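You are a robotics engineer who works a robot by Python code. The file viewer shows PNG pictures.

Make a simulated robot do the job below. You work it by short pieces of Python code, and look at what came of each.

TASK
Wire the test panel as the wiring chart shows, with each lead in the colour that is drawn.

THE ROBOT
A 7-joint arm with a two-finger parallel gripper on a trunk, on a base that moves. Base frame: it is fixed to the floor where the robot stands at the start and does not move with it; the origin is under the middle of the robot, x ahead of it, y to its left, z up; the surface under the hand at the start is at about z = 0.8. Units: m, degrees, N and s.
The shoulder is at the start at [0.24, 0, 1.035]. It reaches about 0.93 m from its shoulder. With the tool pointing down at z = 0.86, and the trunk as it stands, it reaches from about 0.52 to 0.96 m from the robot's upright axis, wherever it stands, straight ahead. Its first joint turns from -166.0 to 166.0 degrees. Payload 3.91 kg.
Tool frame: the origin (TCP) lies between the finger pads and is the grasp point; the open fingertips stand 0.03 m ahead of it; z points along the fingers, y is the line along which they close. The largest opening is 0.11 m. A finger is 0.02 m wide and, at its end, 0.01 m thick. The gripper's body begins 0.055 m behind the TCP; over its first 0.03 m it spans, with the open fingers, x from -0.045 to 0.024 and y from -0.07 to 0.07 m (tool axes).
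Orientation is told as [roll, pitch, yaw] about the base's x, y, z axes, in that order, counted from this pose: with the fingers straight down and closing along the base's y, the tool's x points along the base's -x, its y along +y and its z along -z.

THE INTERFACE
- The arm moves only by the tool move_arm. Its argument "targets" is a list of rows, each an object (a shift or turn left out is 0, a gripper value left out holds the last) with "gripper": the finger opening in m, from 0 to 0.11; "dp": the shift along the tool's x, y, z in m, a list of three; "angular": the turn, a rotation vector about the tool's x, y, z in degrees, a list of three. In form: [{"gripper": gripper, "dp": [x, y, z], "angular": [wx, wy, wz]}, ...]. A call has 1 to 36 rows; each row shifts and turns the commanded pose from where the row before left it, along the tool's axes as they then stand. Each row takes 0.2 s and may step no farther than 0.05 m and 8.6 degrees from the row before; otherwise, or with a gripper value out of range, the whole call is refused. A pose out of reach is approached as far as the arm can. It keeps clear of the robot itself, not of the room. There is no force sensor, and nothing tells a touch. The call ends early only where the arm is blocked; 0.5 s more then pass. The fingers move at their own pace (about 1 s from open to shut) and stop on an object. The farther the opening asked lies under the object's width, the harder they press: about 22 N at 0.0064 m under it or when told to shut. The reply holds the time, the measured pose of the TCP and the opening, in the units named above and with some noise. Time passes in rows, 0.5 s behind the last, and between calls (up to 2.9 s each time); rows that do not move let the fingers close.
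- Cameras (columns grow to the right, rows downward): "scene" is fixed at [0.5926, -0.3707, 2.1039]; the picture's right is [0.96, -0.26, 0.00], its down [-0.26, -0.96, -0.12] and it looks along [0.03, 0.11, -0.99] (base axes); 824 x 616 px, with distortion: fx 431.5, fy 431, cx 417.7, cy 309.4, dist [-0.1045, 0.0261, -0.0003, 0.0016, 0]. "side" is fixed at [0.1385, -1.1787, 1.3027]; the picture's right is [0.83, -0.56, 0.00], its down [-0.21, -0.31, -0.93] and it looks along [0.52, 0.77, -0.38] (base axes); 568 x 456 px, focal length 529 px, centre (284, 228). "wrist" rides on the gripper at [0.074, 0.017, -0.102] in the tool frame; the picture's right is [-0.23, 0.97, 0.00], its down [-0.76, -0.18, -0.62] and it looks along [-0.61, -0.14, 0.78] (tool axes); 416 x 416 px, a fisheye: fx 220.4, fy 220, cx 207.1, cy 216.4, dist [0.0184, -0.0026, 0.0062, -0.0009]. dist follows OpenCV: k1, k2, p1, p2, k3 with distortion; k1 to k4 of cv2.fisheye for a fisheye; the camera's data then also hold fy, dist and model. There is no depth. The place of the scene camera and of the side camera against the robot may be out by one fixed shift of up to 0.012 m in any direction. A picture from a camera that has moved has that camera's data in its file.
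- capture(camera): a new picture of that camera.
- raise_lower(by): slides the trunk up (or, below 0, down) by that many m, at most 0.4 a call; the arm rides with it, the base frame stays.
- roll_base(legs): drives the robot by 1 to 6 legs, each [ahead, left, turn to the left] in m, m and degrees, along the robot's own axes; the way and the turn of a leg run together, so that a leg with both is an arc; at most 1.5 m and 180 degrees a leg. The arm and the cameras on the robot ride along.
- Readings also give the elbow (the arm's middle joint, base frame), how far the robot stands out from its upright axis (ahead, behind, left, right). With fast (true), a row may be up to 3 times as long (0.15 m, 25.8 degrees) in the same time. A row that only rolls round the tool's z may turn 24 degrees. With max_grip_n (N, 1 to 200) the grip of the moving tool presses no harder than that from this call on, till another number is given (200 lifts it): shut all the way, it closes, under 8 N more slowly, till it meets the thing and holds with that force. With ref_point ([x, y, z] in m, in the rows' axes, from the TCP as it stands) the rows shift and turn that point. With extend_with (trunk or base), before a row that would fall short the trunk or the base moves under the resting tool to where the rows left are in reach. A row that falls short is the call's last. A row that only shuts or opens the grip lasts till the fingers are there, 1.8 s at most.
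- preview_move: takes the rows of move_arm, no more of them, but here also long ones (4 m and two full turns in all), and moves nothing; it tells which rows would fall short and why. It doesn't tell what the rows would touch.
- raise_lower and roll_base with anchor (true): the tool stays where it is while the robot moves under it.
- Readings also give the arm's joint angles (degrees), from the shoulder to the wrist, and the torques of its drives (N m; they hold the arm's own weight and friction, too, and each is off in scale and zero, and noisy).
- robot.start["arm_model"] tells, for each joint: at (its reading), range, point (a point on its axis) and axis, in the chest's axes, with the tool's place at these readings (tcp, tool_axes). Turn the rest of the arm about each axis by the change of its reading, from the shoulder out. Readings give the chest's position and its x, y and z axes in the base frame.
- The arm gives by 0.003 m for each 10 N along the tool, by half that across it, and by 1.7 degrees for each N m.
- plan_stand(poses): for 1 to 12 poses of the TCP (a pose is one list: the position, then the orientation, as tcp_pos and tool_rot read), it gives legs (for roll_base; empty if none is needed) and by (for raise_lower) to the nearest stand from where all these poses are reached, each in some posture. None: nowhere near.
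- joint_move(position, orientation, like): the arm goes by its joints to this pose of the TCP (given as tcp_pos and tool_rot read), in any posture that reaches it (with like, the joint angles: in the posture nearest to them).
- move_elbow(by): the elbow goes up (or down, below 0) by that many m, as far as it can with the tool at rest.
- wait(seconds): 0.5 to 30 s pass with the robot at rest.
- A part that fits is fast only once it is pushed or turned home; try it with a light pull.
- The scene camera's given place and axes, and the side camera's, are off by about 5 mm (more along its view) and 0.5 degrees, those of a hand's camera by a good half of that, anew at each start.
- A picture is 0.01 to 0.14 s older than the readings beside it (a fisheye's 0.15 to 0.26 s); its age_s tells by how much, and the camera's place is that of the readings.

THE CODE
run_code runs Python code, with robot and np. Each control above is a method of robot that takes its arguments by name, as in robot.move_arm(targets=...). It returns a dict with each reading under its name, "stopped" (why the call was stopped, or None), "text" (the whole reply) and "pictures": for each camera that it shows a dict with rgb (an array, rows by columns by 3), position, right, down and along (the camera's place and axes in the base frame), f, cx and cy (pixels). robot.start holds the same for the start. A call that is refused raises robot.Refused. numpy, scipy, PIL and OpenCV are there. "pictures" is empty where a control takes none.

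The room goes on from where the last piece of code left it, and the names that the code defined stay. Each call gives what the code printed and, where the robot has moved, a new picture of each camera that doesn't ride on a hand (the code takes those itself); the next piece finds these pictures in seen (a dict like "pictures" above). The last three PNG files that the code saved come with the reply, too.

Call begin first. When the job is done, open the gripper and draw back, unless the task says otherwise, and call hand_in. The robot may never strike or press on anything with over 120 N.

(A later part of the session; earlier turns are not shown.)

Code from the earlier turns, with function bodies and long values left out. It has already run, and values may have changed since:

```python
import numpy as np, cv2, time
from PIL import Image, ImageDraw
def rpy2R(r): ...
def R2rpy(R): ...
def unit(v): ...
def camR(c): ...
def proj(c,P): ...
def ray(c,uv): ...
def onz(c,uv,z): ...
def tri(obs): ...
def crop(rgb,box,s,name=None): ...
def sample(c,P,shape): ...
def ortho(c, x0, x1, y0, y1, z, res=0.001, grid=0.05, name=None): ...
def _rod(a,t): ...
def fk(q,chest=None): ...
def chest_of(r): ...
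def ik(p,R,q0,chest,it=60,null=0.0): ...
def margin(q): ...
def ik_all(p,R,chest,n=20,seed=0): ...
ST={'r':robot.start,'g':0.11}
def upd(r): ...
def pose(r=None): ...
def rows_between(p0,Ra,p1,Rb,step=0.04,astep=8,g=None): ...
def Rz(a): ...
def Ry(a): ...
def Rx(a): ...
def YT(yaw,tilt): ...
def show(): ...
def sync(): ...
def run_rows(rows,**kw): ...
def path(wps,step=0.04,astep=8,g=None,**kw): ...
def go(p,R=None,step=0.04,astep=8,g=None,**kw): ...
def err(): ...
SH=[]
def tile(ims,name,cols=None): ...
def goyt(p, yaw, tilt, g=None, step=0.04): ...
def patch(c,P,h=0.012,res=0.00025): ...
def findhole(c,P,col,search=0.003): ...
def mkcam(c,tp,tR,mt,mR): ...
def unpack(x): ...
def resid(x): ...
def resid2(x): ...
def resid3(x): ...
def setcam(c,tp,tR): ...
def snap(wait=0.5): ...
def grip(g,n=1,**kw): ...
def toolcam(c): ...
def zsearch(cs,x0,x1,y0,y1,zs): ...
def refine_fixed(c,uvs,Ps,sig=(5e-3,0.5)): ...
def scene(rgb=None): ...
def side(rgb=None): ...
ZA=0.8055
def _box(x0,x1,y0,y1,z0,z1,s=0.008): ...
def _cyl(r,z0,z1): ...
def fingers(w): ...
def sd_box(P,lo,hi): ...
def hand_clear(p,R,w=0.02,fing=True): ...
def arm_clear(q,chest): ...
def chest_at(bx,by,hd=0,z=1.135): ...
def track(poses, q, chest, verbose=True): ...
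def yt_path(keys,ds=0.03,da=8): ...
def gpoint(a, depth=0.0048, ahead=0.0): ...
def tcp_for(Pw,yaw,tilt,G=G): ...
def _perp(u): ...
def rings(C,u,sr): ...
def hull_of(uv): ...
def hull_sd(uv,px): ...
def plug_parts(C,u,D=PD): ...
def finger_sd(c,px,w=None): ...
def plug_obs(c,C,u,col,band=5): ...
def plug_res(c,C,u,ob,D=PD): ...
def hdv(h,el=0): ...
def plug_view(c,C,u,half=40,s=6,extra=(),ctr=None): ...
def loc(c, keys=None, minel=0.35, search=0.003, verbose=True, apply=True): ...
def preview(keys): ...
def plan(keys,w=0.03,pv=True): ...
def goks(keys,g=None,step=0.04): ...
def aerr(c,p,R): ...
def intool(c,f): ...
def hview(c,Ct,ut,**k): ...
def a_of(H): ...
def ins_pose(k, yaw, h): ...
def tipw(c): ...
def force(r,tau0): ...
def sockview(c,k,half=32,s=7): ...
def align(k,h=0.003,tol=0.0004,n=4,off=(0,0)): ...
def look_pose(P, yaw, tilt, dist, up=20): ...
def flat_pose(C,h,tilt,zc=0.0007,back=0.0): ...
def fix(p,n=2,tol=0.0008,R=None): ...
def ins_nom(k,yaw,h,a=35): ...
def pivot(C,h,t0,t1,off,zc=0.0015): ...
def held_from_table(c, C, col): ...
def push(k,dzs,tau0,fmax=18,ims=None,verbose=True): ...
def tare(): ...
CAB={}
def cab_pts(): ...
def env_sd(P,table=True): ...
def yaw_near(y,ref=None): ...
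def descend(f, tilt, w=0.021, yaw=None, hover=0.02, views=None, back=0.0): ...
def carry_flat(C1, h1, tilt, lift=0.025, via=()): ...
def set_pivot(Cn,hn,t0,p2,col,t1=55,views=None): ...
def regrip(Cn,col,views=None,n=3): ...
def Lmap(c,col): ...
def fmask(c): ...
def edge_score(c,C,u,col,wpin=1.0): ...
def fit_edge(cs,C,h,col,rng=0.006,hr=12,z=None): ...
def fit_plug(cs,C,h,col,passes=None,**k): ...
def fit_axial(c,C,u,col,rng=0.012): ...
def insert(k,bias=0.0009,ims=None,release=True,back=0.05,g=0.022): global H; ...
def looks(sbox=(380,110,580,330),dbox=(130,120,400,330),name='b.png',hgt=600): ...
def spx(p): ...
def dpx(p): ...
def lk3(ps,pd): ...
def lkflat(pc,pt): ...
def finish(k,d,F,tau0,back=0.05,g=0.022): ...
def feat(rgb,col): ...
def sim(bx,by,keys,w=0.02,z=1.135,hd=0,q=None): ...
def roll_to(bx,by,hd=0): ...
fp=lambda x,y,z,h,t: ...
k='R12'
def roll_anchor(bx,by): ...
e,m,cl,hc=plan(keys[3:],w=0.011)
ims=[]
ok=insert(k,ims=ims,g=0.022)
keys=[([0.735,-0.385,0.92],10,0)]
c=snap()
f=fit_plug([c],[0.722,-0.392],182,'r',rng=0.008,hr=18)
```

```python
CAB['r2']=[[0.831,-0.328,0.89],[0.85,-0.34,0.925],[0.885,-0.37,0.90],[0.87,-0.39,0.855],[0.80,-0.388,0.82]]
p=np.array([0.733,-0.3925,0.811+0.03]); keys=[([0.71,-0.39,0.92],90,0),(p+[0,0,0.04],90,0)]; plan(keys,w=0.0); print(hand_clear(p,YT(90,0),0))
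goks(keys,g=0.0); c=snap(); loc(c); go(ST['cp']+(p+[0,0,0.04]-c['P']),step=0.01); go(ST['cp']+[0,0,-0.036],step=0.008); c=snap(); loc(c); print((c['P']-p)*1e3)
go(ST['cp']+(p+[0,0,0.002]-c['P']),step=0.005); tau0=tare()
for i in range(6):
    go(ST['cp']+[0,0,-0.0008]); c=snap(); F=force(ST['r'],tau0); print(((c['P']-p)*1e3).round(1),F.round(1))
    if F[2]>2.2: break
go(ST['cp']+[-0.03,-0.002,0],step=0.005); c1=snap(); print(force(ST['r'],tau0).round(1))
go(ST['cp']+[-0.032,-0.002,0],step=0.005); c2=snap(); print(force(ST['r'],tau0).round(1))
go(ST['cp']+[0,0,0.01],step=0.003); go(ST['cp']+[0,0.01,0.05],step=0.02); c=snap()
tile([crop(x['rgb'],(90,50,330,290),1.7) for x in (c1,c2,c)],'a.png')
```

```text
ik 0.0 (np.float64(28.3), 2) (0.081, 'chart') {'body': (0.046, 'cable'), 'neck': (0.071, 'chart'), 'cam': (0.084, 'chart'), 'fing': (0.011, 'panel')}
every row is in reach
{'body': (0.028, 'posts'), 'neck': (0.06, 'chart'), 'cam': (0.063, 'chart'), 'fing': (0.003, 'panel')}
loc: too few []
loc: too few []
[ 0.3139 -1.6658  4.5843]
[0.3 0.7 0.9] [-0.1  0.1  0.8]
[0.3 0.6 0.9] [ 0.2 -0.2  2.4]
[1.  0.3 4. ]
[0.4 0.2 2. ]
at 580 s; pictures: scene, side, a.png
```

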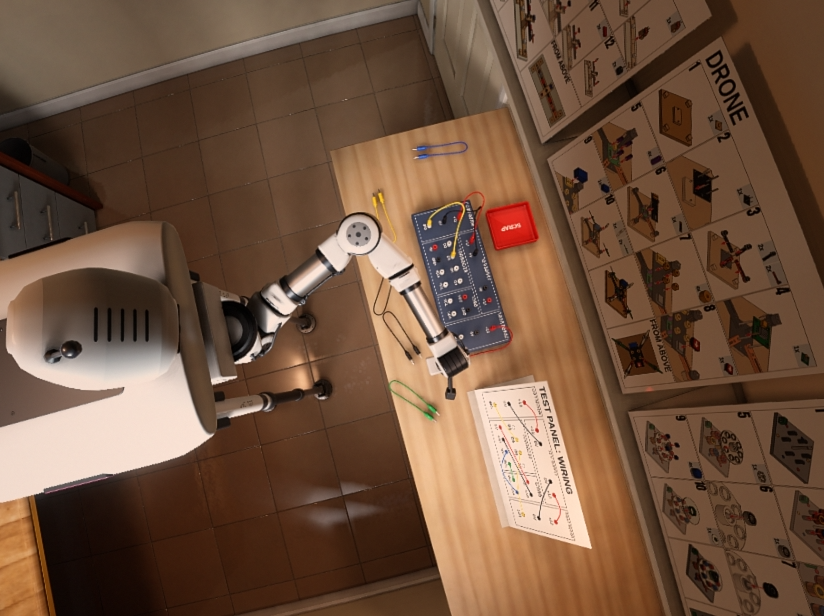

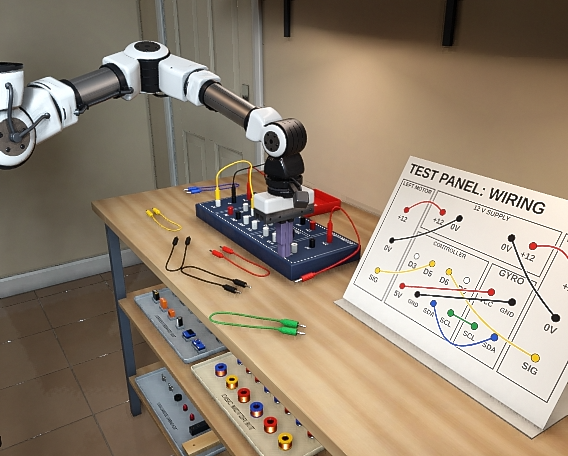

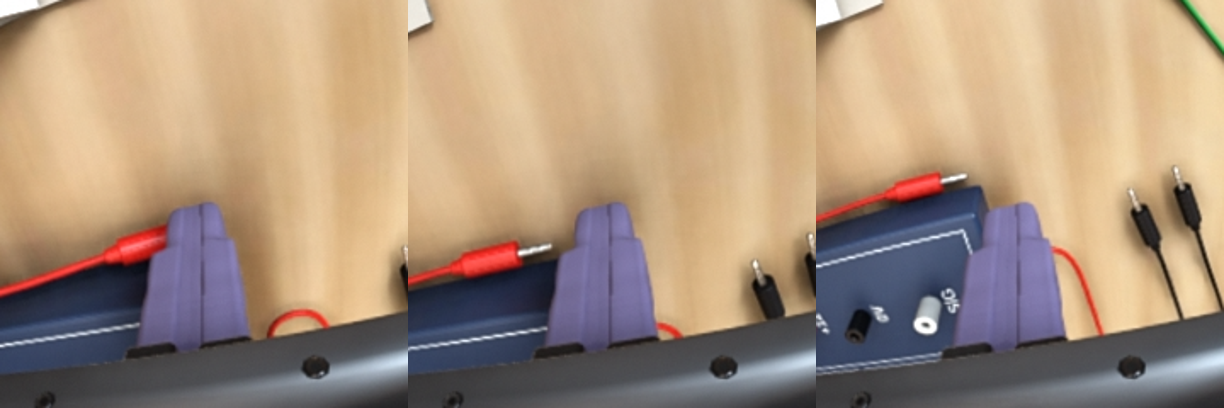

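```python
f=fit_plug([c],[0.727,-0.388],180,'r',rng=0.008,hr=18); print(f)
def roll_stroke(C,dy):
    p=np.array([C[0],min(C[1]+0.007,-0.392),0.811+0.03]); go(p+[0,0,0.02],YT(90,0),step=0.02); c=snap(); go(ST['cp']+(p+[0,0,0.004]-c['P']),step=0.008); c=snap()
    go(ST['cp']+(p+[0,0,0.002]-c['P']),step=0.005); tau0=tare()
    for i in range(7):
        go(ST['cp']+[0,0,-0.0008]); upd(robot.wait(seconds=0.5)); F=force(ST['r'],tau0)
        if F[2]>3: break
    go(ST['cp']+[0,-dy,0],step=0.003); c1=snap(); print('F',F.round(1),force(ST['r'],tau0).round(1),c1['P'])
    go(ST['cp']+[0,0,0.008],step=0.003); go(ST['cp']+[0,0.02,0.045],step=0.02); return c1,snap()
ims=[]
c1,c=roll_stroke(f['C'],0.012); f=fit_plug([c],f['C']+[0,-0.004,0],f['h'],'r',rng=0.008,hr=18); print(f); ims+=[crop(x['rgb'],(90,50,330,290),1.7) for x in (c1,c)]
tile(ims,'a.png')
```

```text
{'C': array([ 0.7288, -0.3879,  0.8055]), 'h': 180.1330791299526, 'u': array([-1.    , -0.0023,  0.    ]), 'rms': -0.8190595924854278, 'col': 'r'}
F [-0.2  0.4  4.8] [0.8 0.5 5.2] [ 0.7282 -0.4043  0.8417]
{'C': array([ 0.7276, -0.3895,  0.8055]), 'h': 176.5945777118843, 'u': array([-0.9982,  0.0594,  0.    ]), 'rms': -0.7945397466421127, 'col': 'r'}
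at 592 s; pictures: scene, side, a.png
```

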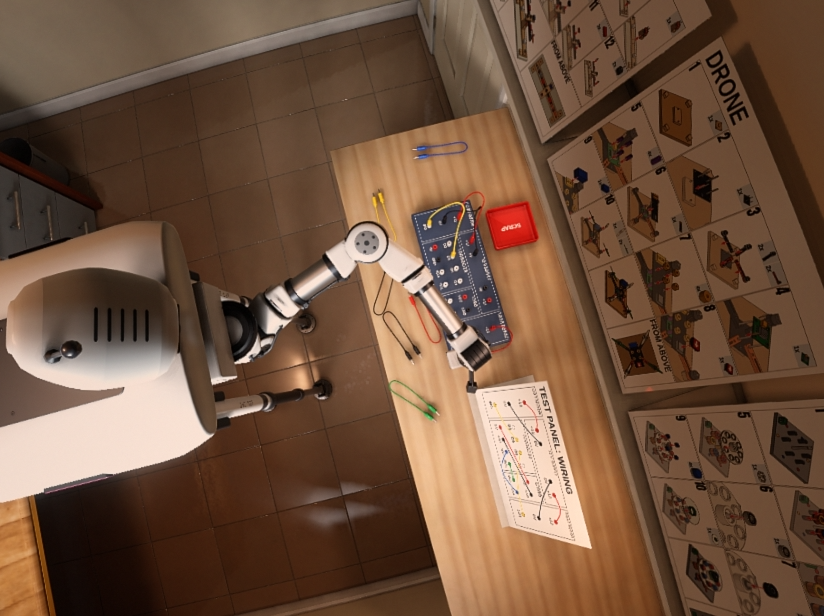

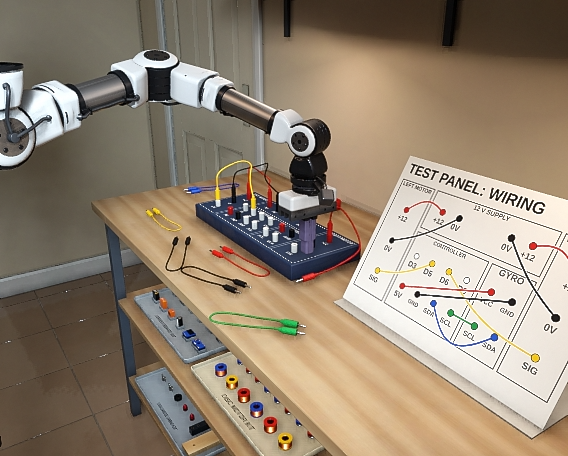

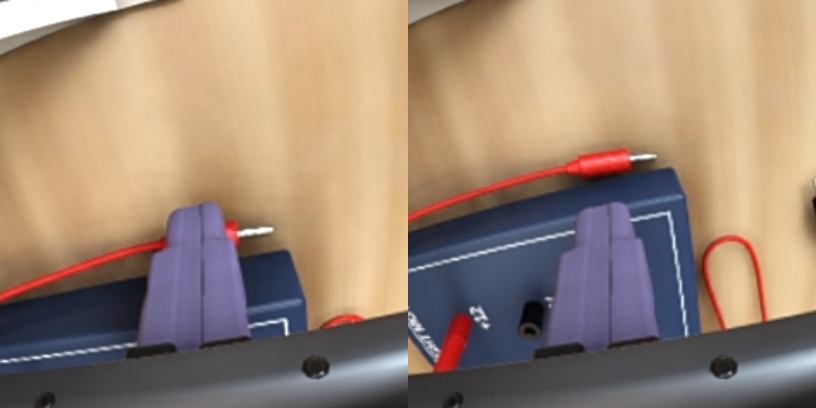

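```python
p=np.array([0.768,-0.3935,0.8055+0.03]); print(hand_clear(p,YT(90,0),0))
go(p+[0,0,0.045],YT(90,0),step=0.02); c=snap(); go(ST['cp']+(p+[0,0,0.02]-c['P']),step=0.008); c=snap(); go(ST['cp']+(p-c['P']),step=0.005); c0=snap(); print(c0['P']-p)
go(ST['cp']+[-0.04,-0.002,0],step=0.006); c1=snap()
go(ST['cp']+[-0.04,-0.006,0],step=0.006); c2=snap()
go(ST['cp']+[0.002,0,0.012],step=0.003); go(ST['cp']+[0,0.02,0.045],step=0.02); c=snap()
tile([crop(x['rgb'],(90,50,330,290),1.7) for x in (c0,c1,c2,c)],'a.png')
```

```text
{'body': (0.012, 'cable'), 'neck': (0.053, 'chart'), 'cam': (0.03, 'chart'), 'fing': (0.004, 'panel')}
[ 0.0011 -0.0001 -0.0001]
at 605 s; pictures: scene, side, a.png
```

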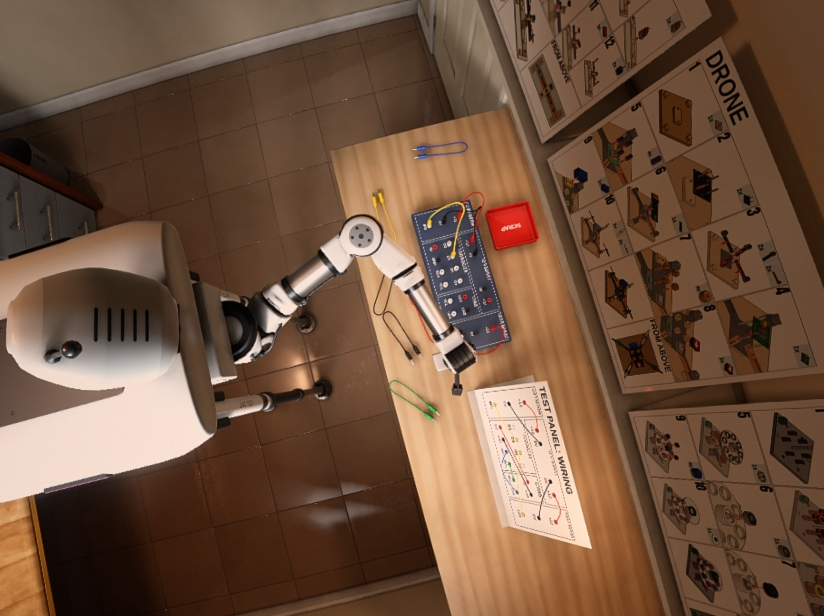

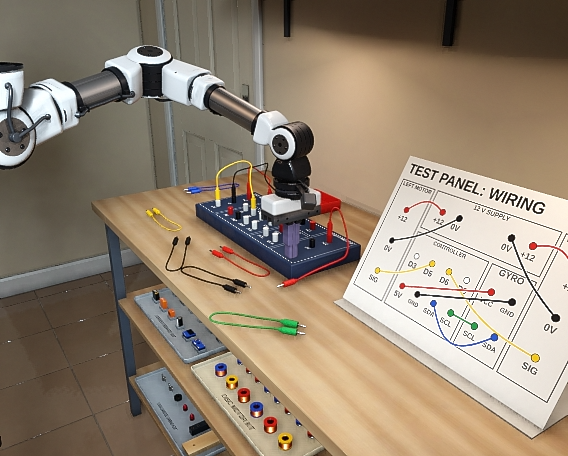

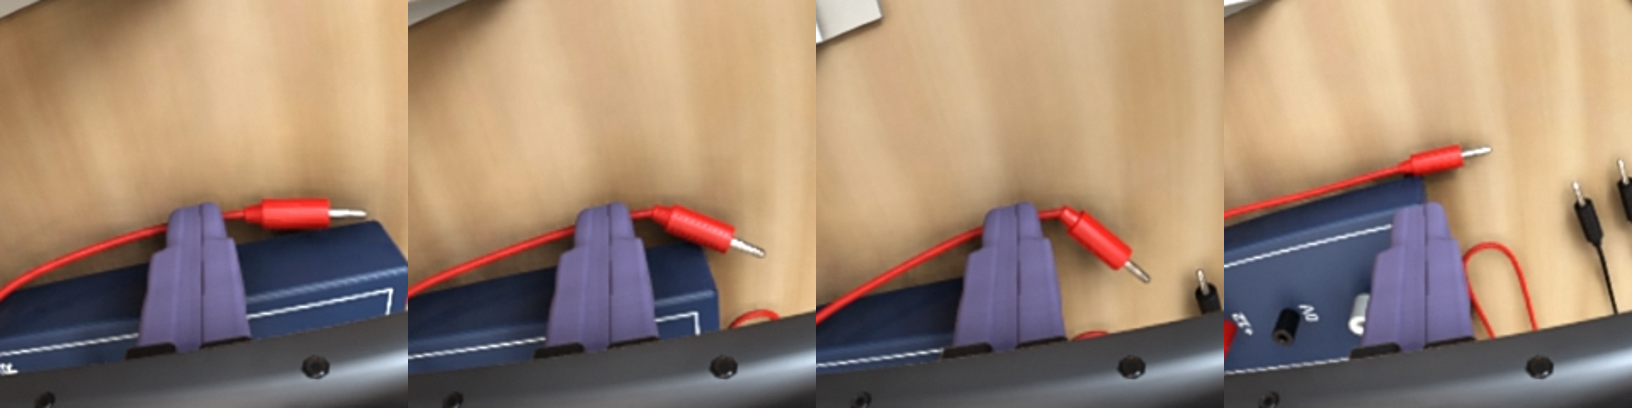

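```python
f=fit_plug([c],[0.683,-0.388],180,'r',rng=0.008,hr=24); print(f)
keys=[([0.68,-0.39,0.89],f['h']-180,0)]; plan(keys); goks(keys,g=0.02); c=snap(); f=fit_plug([c],f['C'],f['h'],'r'); print(f)
bk=min(0,0.679-f['C'][0]); p,R=flat_pose(f['C'],f['h'],0,back=bk); print(bk,hand_clear(p,R,0.02))
vs=[]; f['h']-=360*round((f['h']-180)/360); f,c=descend(f,0,w=0.02,views=vs,back=bk); grip(0.0); print(ST['r']['width'],ST['yt']); assert ST['r']['width']>0.009
del CAB['r2']
Cn=np.array([0.684,-0.42,ZA]); hn=-45
keys,p2=carry_flat(Cn,hn,0,lift=0.012,via=[([0.668,-0.41,0.845],60,0)]); e,m,cl,hc=plan(keys+[(flat_pose(Cn,hn,55)[0],hn+180,55)],w=0.011)
tile([v.resize((380,380)) for v in vs],'a.png')
```

```text
{'C': array([ 0.6826, -0.3872,  0.8055]), 'h': 181.37360448033394, 'u': array([-0.9997, -0.024 ,  0.    ]), 'rms': -0.8559858745336533, 'col': 'r'}
ik 0.0 (np.float64(28.6), 2) (0.124, 'chart') {'body': (0.058, 'chart'), 'neck': (0.099, 'chart'), 'cam': (0.136, 'chart'), 'fing': (0.02, 'panel')}
every row is in reach
{'C': array([ 0.6822, -0.3865,  0.8055]), 'h': 181.28518302438354, 'u': array([-0.9997, -0.0224,  0.    ]), 'rms': -0.7566801808516945, 'col': 'r'}
-0.0032244515524337825 {'body': (0.029, 'posts'), 'neck': (0.084, 'chart'), 'cam': (0.118, 'table'), 'fing': (0.003, 'panel')}
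hover fit [ 0.6821 -0.3863  0.8055] 181.7 -0.85
corner z 0.8001 err [ 0.  -0.  -0.6]
0.0106 (np.float64(1.69355223483592), 0)
ik 0.0 (np.float64(12.4), 5) (0.041, 'table') {'body': (0.011, 'panel'), 'neck': (0.053, 'table'), 'cam': (0.049, 'chart'), 'fing': (0.004, 'panel')}
every row is in reach
at 614 s; pictures: scene, side, a.png
```

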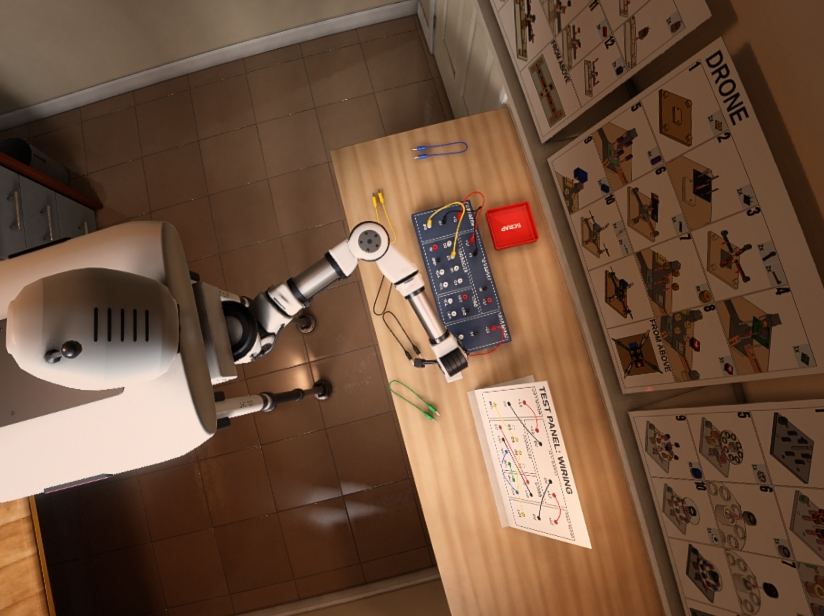

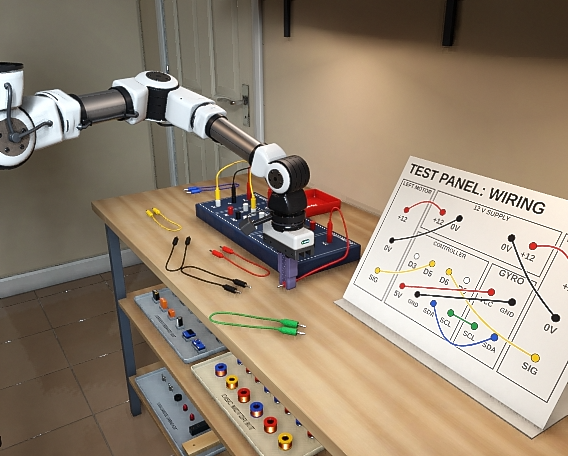

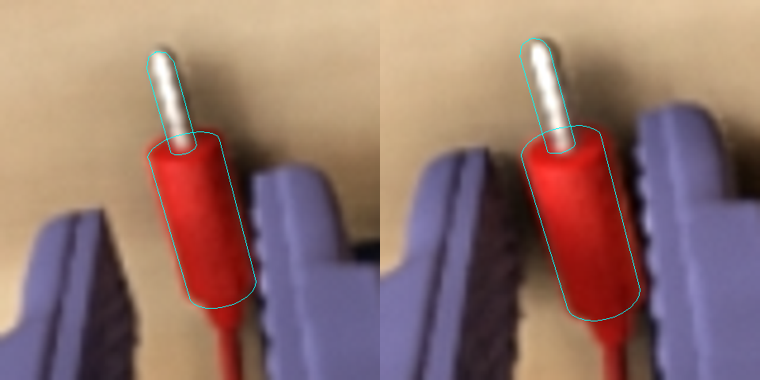

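```python
def armnow(): return arm_clear(np.array(ST['r']['joint angles']),chest_of(ST['r']))
def set_pivot(Cn,hn,t0,p2,col,t1=55,views=None,cage=0.0138):
    c=snap(); go(ST['cp']+p2-c['P'],step=0.004); off=ST['cp']-p2
    grip(cage); pivot(Cn,hn,t0,35,off,zc=0.0012); a_=armnow(); print('arm',a_,ST['r']['elbow'])
    if a_[0]<0.045: upd(robot.move_elbow(by=0.06)); print('elbow raised',armnow())
    pivot(Cn,hn,35,t1,off,zc=0.0012); c=snap(); print('arm',armnow()); p,R=flat_pose(Cn,hn,t1,0.0005); go(ST['cp']+p-c['P'])
    return regrip(Cn,col,views)
goks(keys,step=0.01); vs=[]; c=snap(); vs.append(crop(c['rgb'],(90,50,330,290),2))
H=set_pivot(Cn-hdv(hn)*0.003,hn,0,p2,'r',views=vs); c=SH[-1]; show()
tile([v.resize((380,380)) for v in vs+[crop(c['rgb'],(40,0,376,336),480/336)]],'a.png')
```

```text
arm (0.128, 'panel') [0.5181, 0.0088, 1.1196]
arm (0.085, 'table')
axial -2.6 q 0.37 Ct [-0.0077 -0.      0.0253] depth 4.6 ahead -2.6
w 0.0105
t 629.2 p [ 0.6691 -0.4039  0.8265] rot [-0.4, 55.1, 134.7] w 0.0105 q [-55.1, 70.2, 113.7, 125.9, 160.9, 40.7, -52.4] elb [0.4349, 0.0539, 0.9974] chest [0.1217, -0.2034, 1.1358]
at 629 s; pictures: scene, side, a.png
```

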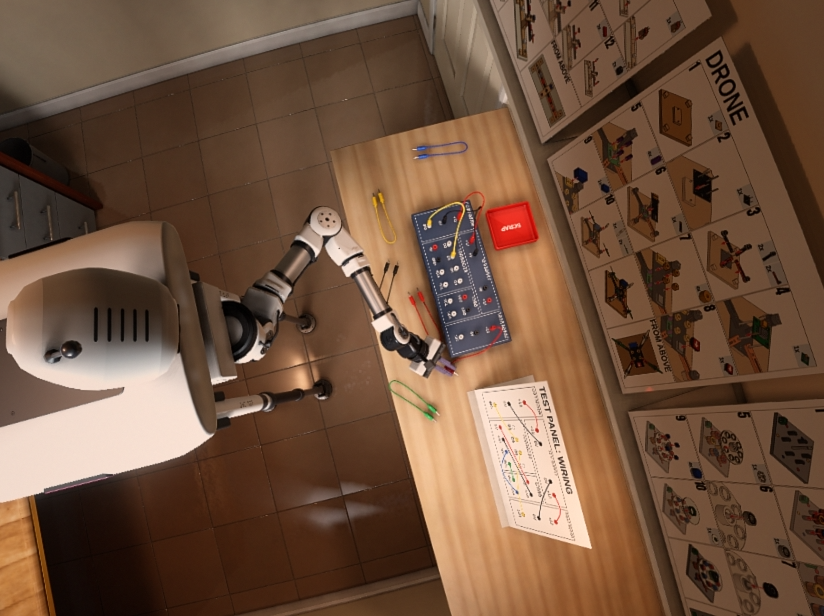

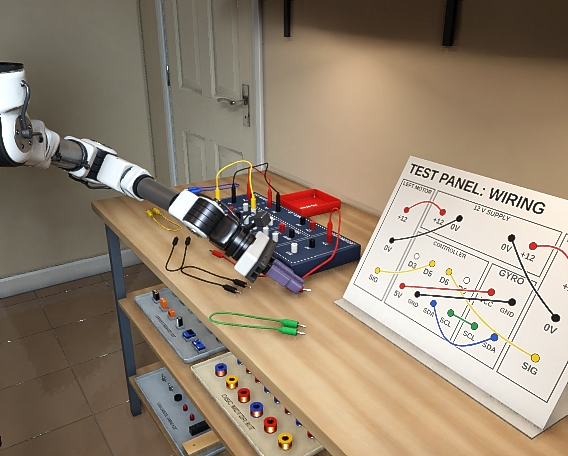

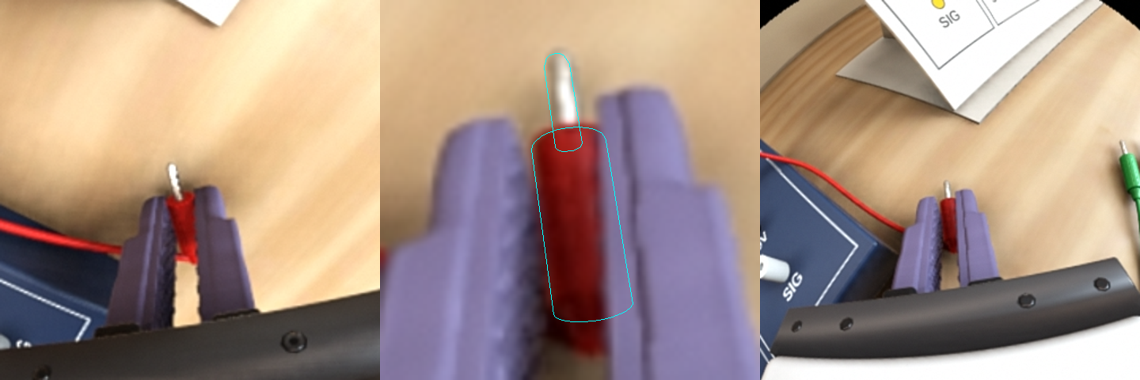

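```python
H['C']=H['C']+H['u']*0.0005
a=a_of(H); k='S12R'; yaw=0; p1,R1=ins_pose(k,yaw,0.018)
keys=[(ST['cp']+[0,0,0.06],130,48),([0.69,-0.39,0.95],80,10),([0.74,-0.385,1.0],10,-20),([0.86,-0.37,1.03],0,-30),([0.92,-0.30,1.0],0,-35),([0.89,-0.245,0.96],0,-35),(p1,yaw,-a)]
e,m,cl,hc=plan(keys,w=0.011); assert e<0.002 and min(v[0] for v in hc.values())>0.012
goks(keys,step=0.015); c=snap(); loc(c); show()
tile([sockview(c,k,half=40,s=5),crop(c['rgb'],(40,0,376,336),400/336)],'a.png'); looks((370,230,570,450),(170,130,470,360))
```

```text
ik 0.0 (np.float64(15.8), 5) (0.09, 'table') {'body': (0.02, 'panel'), 'neck': (0.078, 'table'), 'cam': (0.089, 'posts'), 'fing': (0.013, 'panel')}
every row is in reach
loc 6 [-0.59 -0.03 -0.45 -0.01 -0.01  0.08] rms px 0.11
t 642.8 p [ 0.8267 -0.2468  0.9214] rot [0.4, -35.1, -0.5] w 0.0105 q [-45.3, 100.1, 104.1, 105.6, 118.4, 58.7, 108.0] elb [0.4926, 0.0284, 1.187] chest [0.122, -0.2038, 1.1315]
at 643 s; pictures: scene, side, a.png, b.png
```

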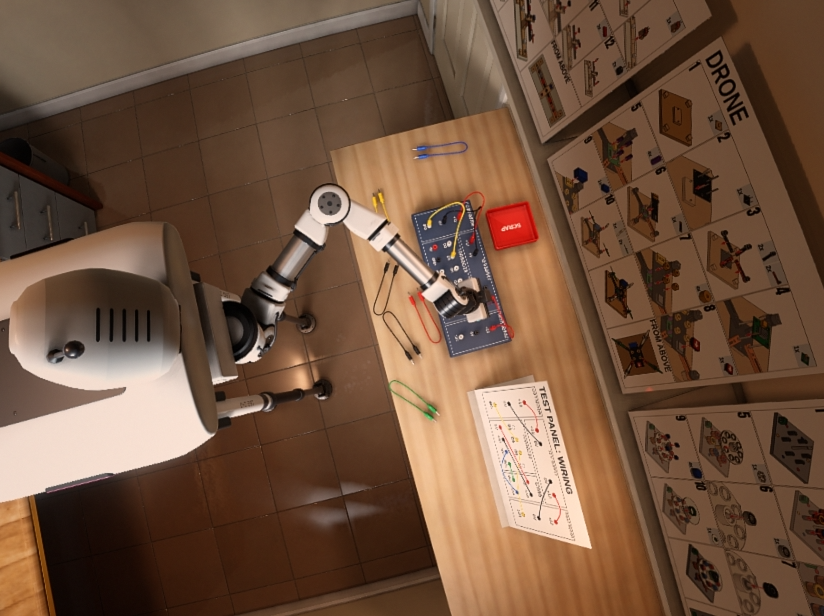

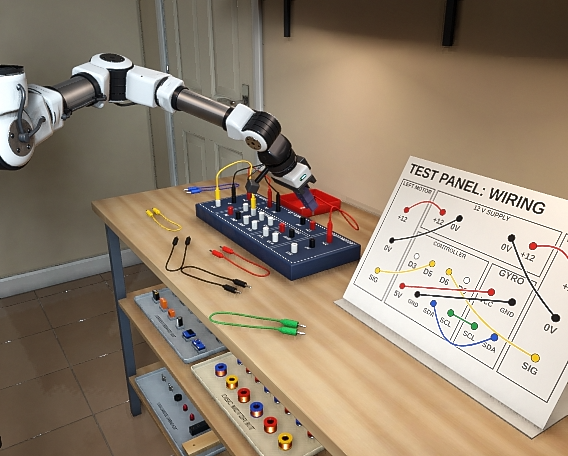

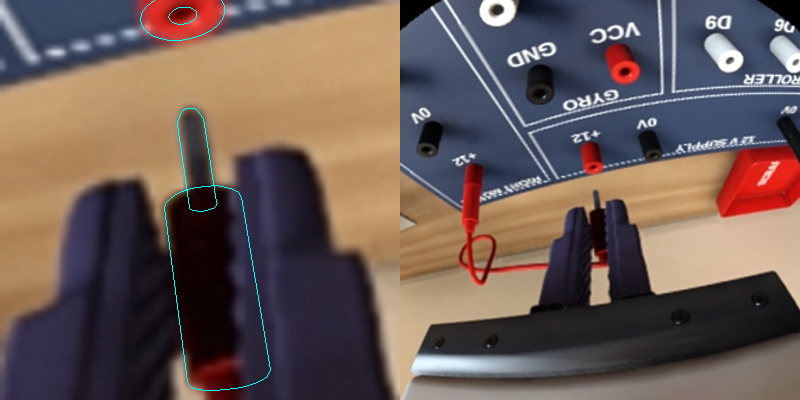

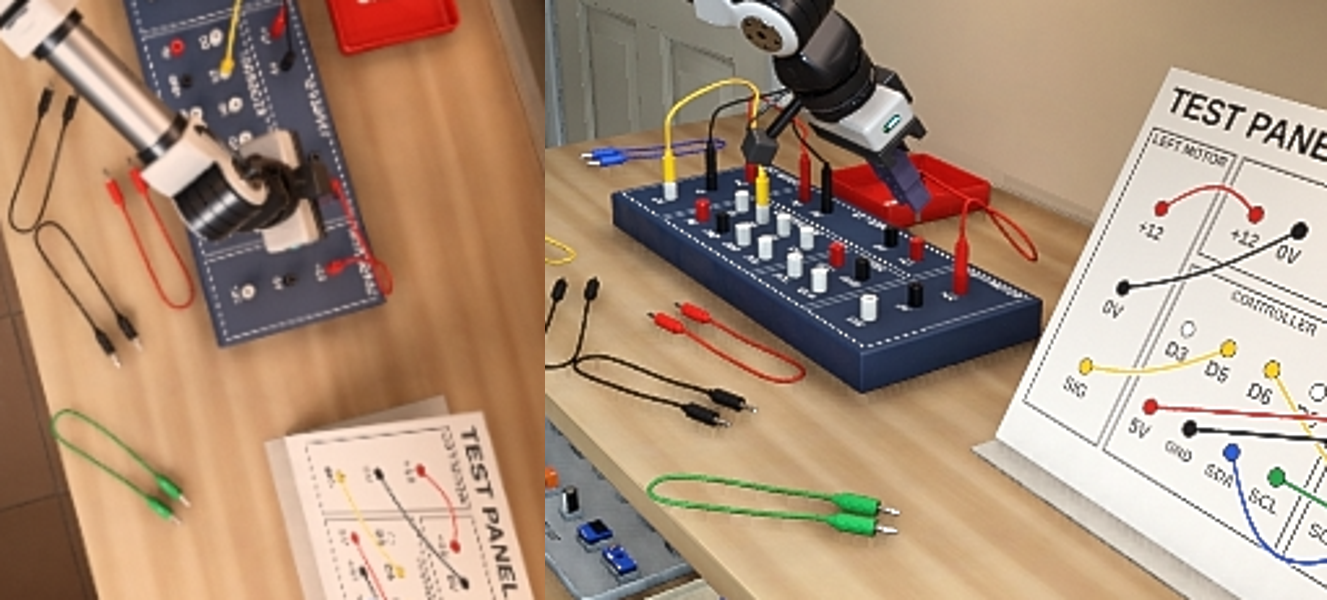

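```python
ims=[]; ok=insert(k,ims=ims,g=0.022)
if ok:
    goyt(ST['cp']+[-0.10,0.0,0.06],10,-10); goyt([0.60,-0.27,0.98],100,0,g=0.06); c=snap(); looks((360,230,560,450),(170,130,470,360))
    ims.append(ortho(c,0.48,0.70,-0.58,-0.14,0.8035,0.0006,0.02))
tile(ims[:3],'a.png'); ims[-1].save('c.png')
```

```text
tip err [-1.05 -1.09 -2.07] axis [ 0.003  0.005 -1.   ]
tip err [0.61 0.71 0.12] axis [ 0.001  0.006 -1.   ]
tip err [ 0.25 -0.31 -0.06] axis [ 0.003  0.005 -1.   ]
  tip [ 0.2  0.2 -2.4] F [ 0.4 -0.1 -0.6]
  tip [ 0.2  0.1 -4.5] F [0.5 0.  2.4]
  tip [  0.2   0.  -10. ] F [1.3 1.8 5. ]
  tip [  0.3   0.1 -11.1] F [0.2 2.1 8.7]
  tip [  0.3  -0.  -12. ] F [-0.3  1.  11.2]
  tip [  0.4   0.  -16.2] F [0.1 0.5 9.9]
  tip [  0.4   0.  -16.2] F [-0.6  0.5 12.9]
  tip [  0.5   0.1 -16.2] F [-0.9  0.9 16.6]
pull test: moved -0.0 mm at -3.6 N OK
at 670 s; pictures: scene, side, b.png, a.png, c.png
```

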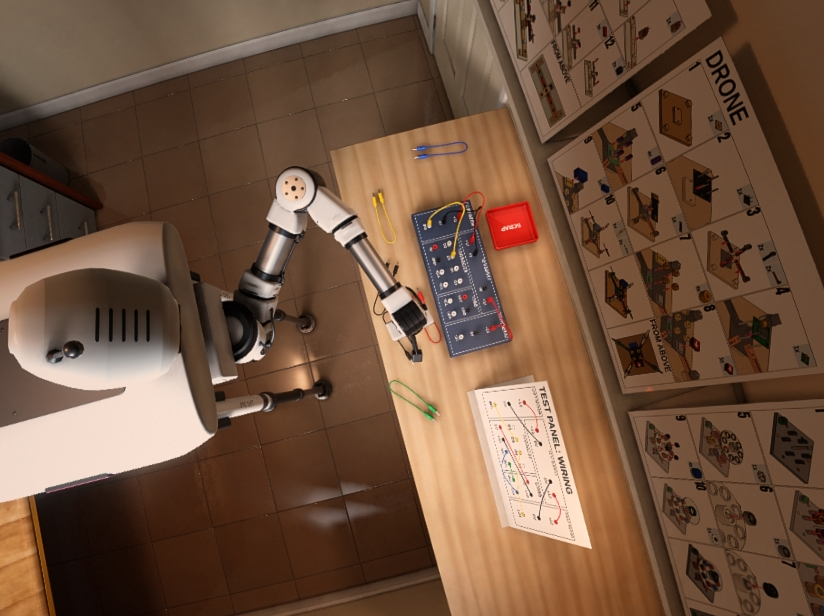

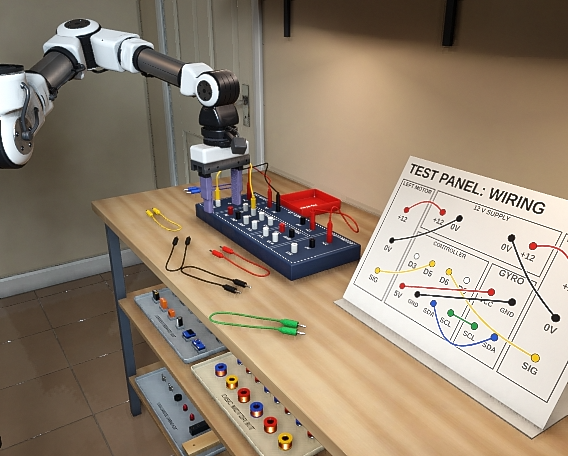

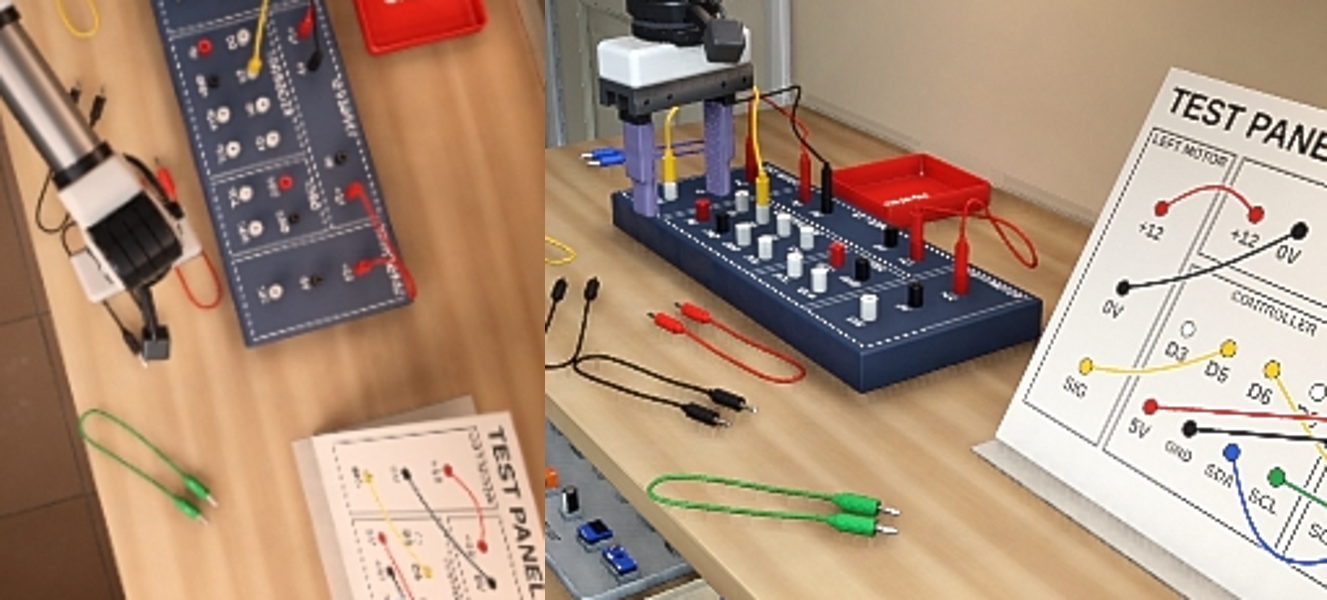

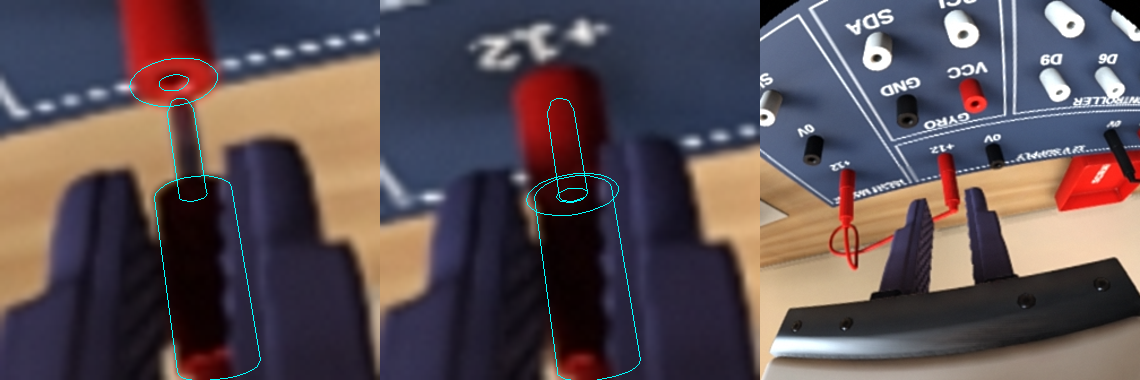

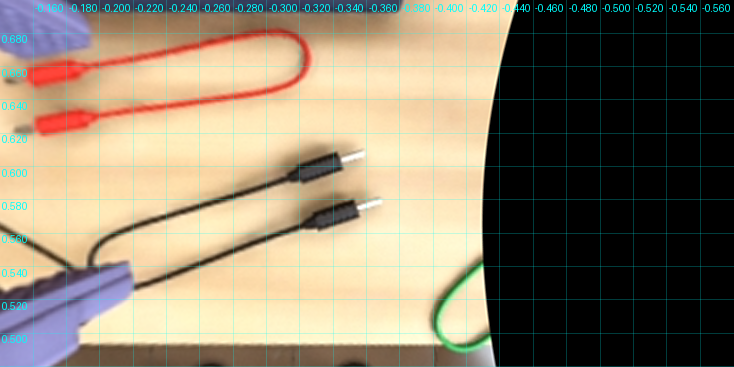

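```python
CAB['r2']=[[0.831,-0.328,0.89],[0.85,-0.335,0.915],[0.885,-0.37,0.86],[0.87,-0.32,0.89],[0.847,-0.2455,0.893]]
def pick_tilt(f,vs,w=0.02,via=(),tilt=55):
    h=yaw_near(f['h']+180)-180; f=dict(f,h=h); p,R=flat_pose(f['C'],h,tilt)
    keys=list(via)+[(p+[0,0,0.07],h+180,25),(p+[0,0,0.03],h+180,tilt)]
    e,m,cl,hc=plan(keys+[(p,h+180,tilt)],w=w); assert e<0.002 and min(v[0] for v in hc.values())>0.008
    goks(keys,g=w); a_=armnow(); print('arm',a_)
    if a_[0]<0.06: upd(robot.move_elbow(by=0.06)); print('elbow raised',armnow())
    f,c=descend(f,tilt,w=w,views=vs); Hh=regrip(f['C'],f['col'],vs); return Hh
f=fit_plug([c],[0.600,-0.333],-72,'k'); print(f); vs=[]
H=pick_tilt(f,vs); show(); tile([v.resize((380,380)) for v in vs],'a.png')
```

```text
{'C': array([ 0.5995, -0.3316,  0.8055]), 'h': -72.11411904495571, 'u': array([ 0.3071, -0.9517,  0.    ]), 'rms': -0.8210165095329285, 'col': 'k'}
ik 0.0 (np.float64(13.1), 4) (0.084, 'table') {'body': (0.021, 'table'), 'neck': (0.053, 'table'), 'cam': (0.133, 'table'), 'fing': (0.07, 'panel')}
every row is in reach
arm (0.114, 'table')
hover fit [ 0.5993 -0.3319  0.8055] -72.0 -0.75
corner z 0.8002 err [-0.2  0.4 -0.5]
axial 0.2 q 0.47 Ct [-0.0058 -0.      0.0267] depth 5.4 ahead -0.3
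w 0.0105
t 678.4 p [ 0.5935 -0.3143  0.8249] rot [0.1, 54.9, 108.1] w 0.0105 q [-77.5, 73.9, 116.2, 128.7, 93.7, 29.4, 31.3] elb [0.3274, 0.1264, 1.0161] chest [0.1212, -0.2033, 1.1324]
at 678 s; pictures: scene, side, a.png
```

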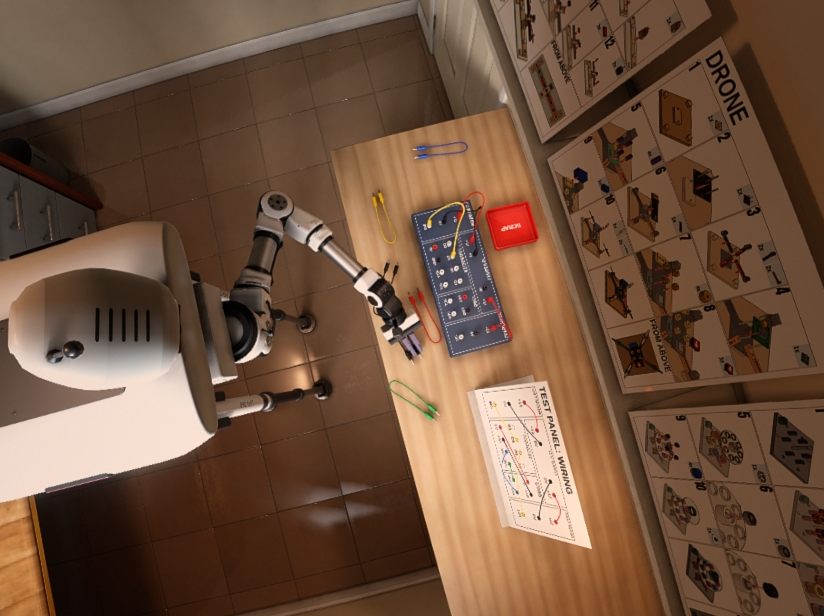

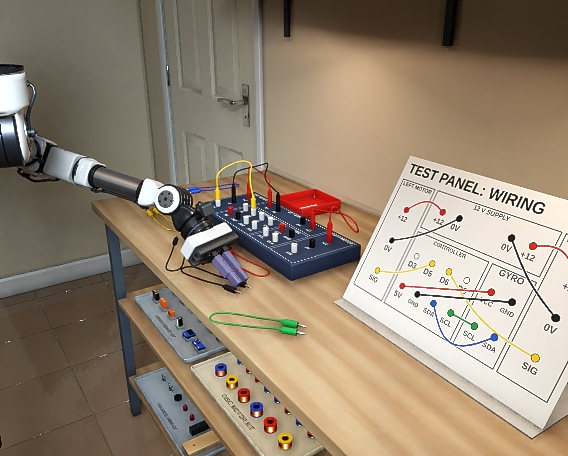

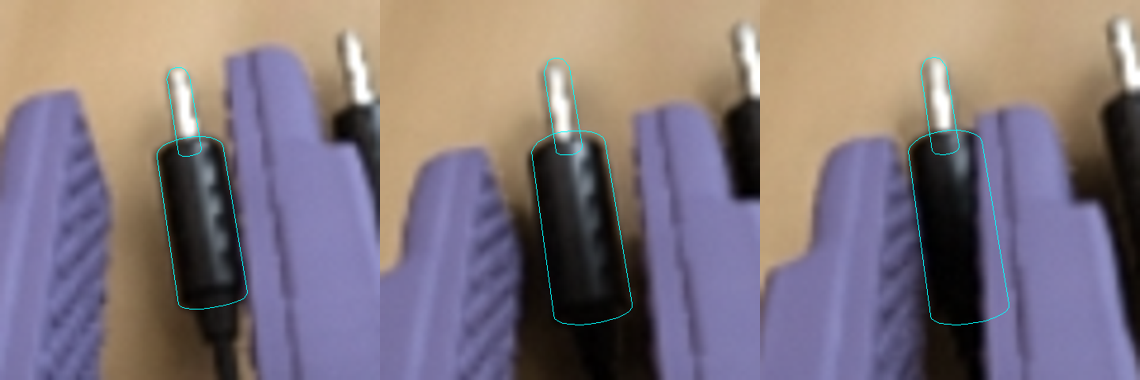

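```python
a=a_of(H); k='R0'; yaw=55; p1,R1=ins_pose(k,yaw,0.018)
keys=[(ST['cp']+[0.005,-0.01,0.015],108,55),([0.645,-0.42,0.845],108,52),([0.67,-0.43,0.91],100,15),([0.72,-0.38,0.93],70,-25),(p1,yaw,-a)]
e,m,cl,hc=plan(keys,w=0.011); assert e<0.002 and min(v[0] for v in hc.values())>0.004
goks(keys,step=0.015); c=snap(); loc(c); show()
tile([sockview(c,k,half=40,s=5),crop(c['rgb'],(40,0,376,336),400/336)],'a.png'); looks((360,230,560,450),(170,130,470,360))
```

```text
ik 0.0 (np.float64(17.6), 4) (0.074, 'table') {'body': (0.004, 'panel'), 'neck': (0.066, 'table'), 'cam': (0.097, 'chart'), 'fing': (0.029, 'posts')}
every row is in reach
Traceback (most recent call last):
  File "code79", line 4, in <module>
    e,m,cl,hc=plan(keys,w=0.011); assert e<0.002 and min(v[0] for v in hc.values())>0.004
                                         ^^^^^^^^^^^^^^^^^^^^^^^^^^^^^^^^^^^^^^^^^^^^^^^^
AssertionError
at 678 s; pictures: scene, side
```

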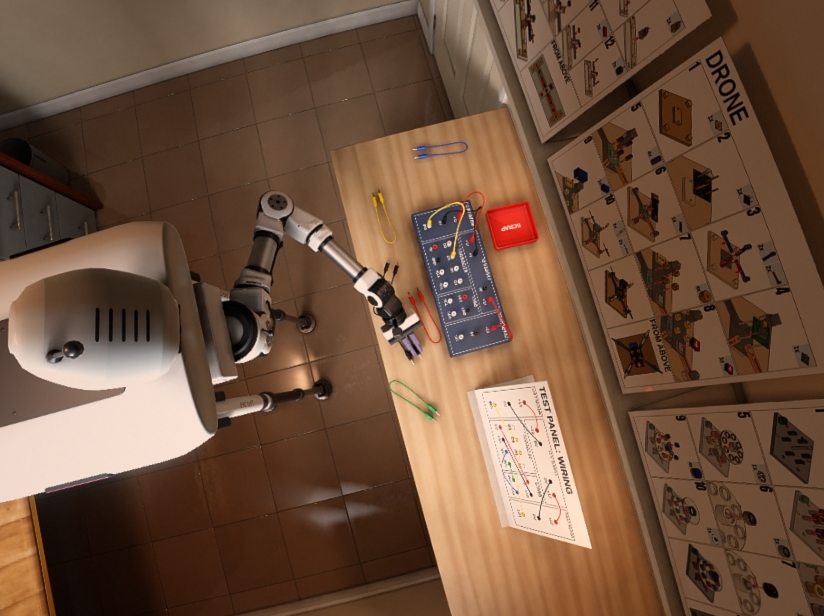

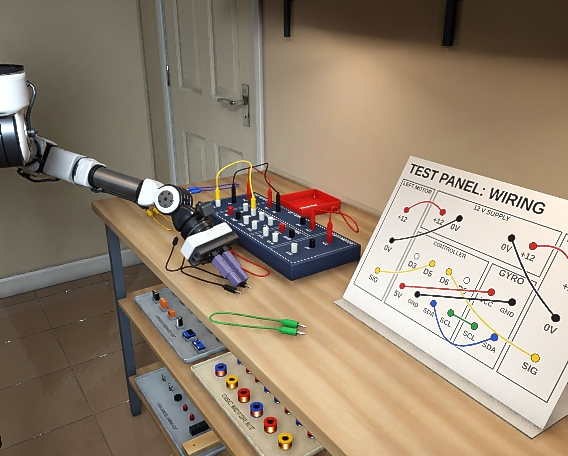

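```python
keys=[(ST['cp']+[0.005,-0.01,0.02],108,52),([0.63,-0.42,0.858],108,46),([0.665,-0.43,0.915],100,15),([0.72,-0.38,0.93],70,-25),(p1,yaw,-a)]
e,m,cl,hc=plan(keys,w=0.011); assert e<0.002 and min(v[0] for v in hc.values())>0.012
goks(keys,step=0.015); c=snap(); loc(c); show()
tile([sockview(c,k,half=40,s=5),crop(c['rgb'],(40,0,376,336),400/336)],'a.png'); looks((360,230,560,450),(170,130,470,360))
```

```text
ik 0.0 (np.float64(16.7), 4) (0.103, 'table') {'body': (0.029, 'panel'), 'neck': (0.07, 'chart'), 'cam': (0.097, 'chart'), 'fing': (0.029, 'posts')}
every row is in reach
loc 4 [ 0.43  0.39  0.    0.06 -0.   -0.08] rms px 0.17
t 687.3 p [ 0.7721 -0.345   0.9235] rot [-0.1, -34.8, 55.3] w 0.0107 q [-16.2, 106.7, 112.7, 94.4, 101.3, 89.4, 47.8] elb [0.5647, -0.1345, 1.2236] chest [0.1212, -0.2033, 1.1324]
at 688 s; pictures: scene, side, a.png, b.png
```

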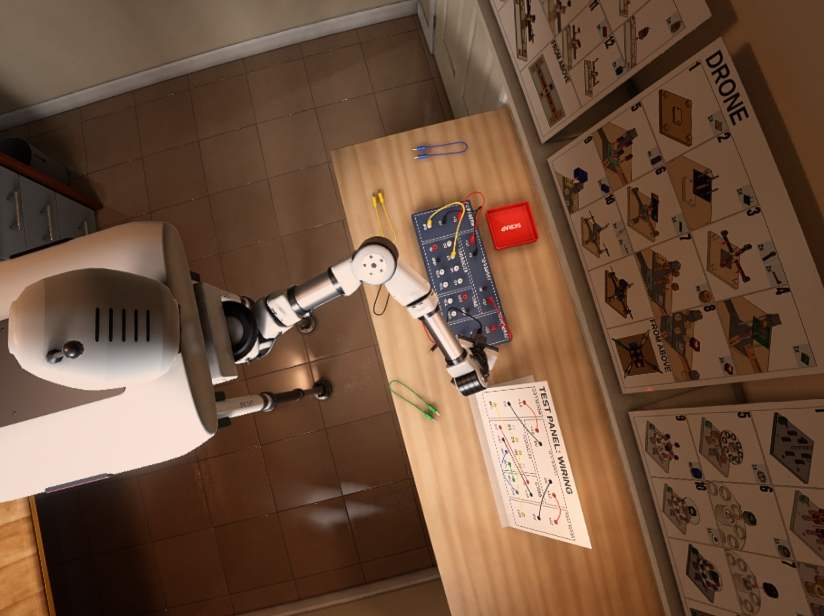

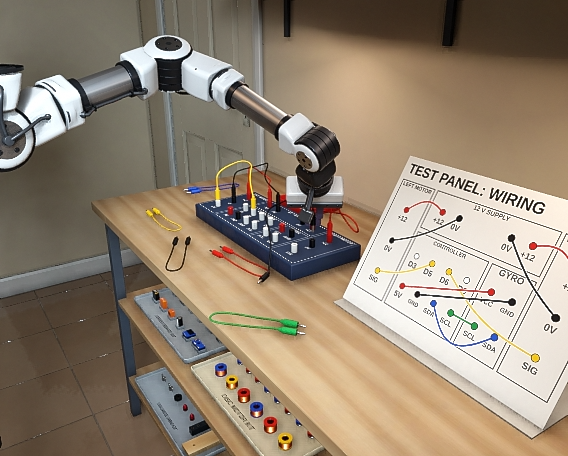

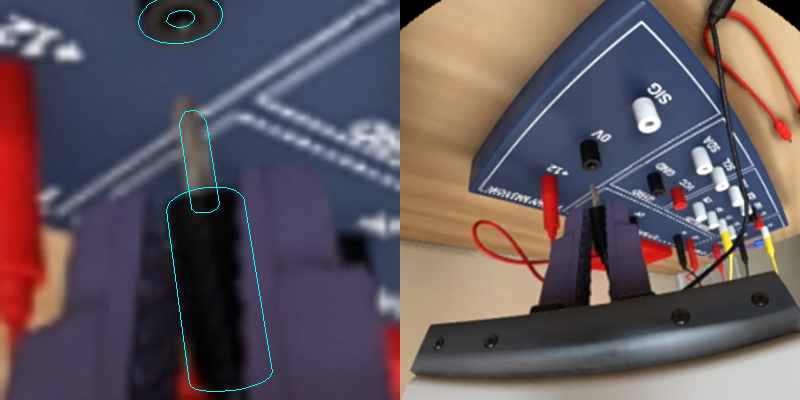

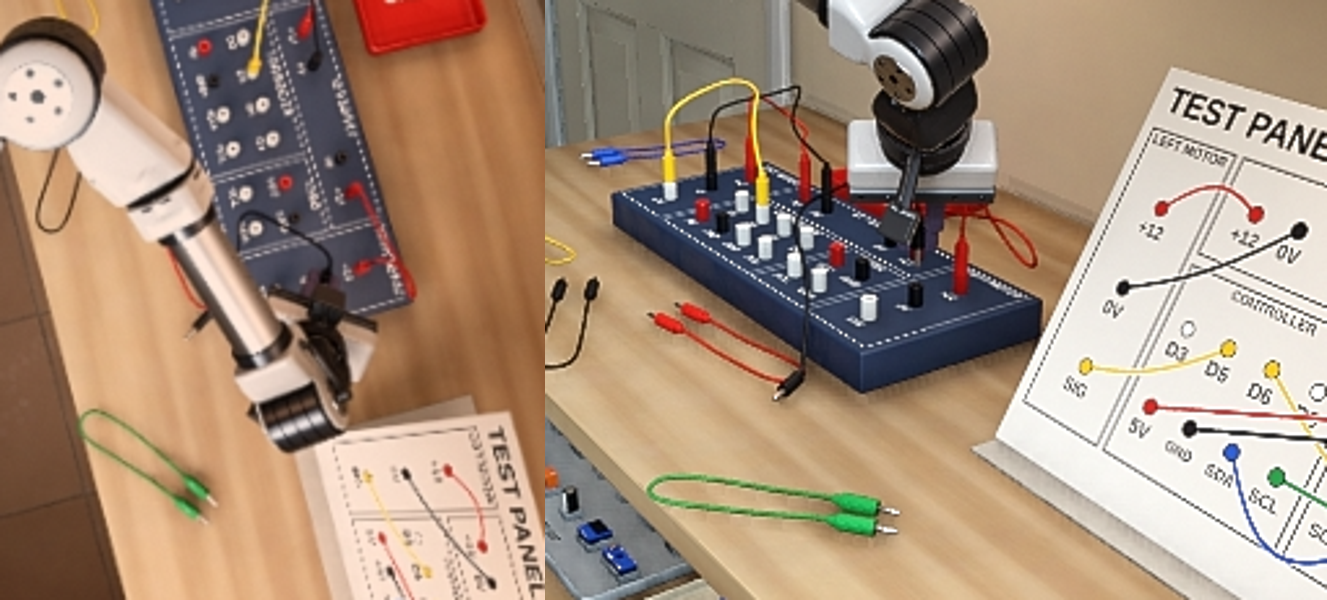

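```python
def zoom_h(c,Hh=None,gam=0.55,s=9,over=True):
    Hh=Hh or H; d=dict(c); d['rgb']=(255*(c['rgb']/255.0)**gam).astype(np.uint8)
    box=(178,148,238,232); im=crop(d['rgb'],box,s); dr=ImageDraw.Draw(im); tc=toolcam(c)
    if over:
        pp=plug_parts(Hh['C'],Hh['u'])
        for p in (pp[0],pp[1],pp[3]):
            Q=(hull_of(proj(tc,p))+0.5-box[:2])*s; dr.line([tuple(x) for x in Q]+[tuple(Q[0])],fill=(0,255,255),width=1)
    return im
def rotH(Hh,deg,slip=0.0):
    Rr=Ry(deg); piv=Hh['C']-Hh['u']*0.0015; return dict(Hh,C=piv+Rr@(Hh['C']-piv)+Rr@Hh['u']*slip,u=Rr@Hh['u'])
tile([zoom_h(H['ref']),zoom_h(c),zoom_h(c,rotH(H,10))],'a.png')
```

```text
at 688 s; pictures: a.png
```

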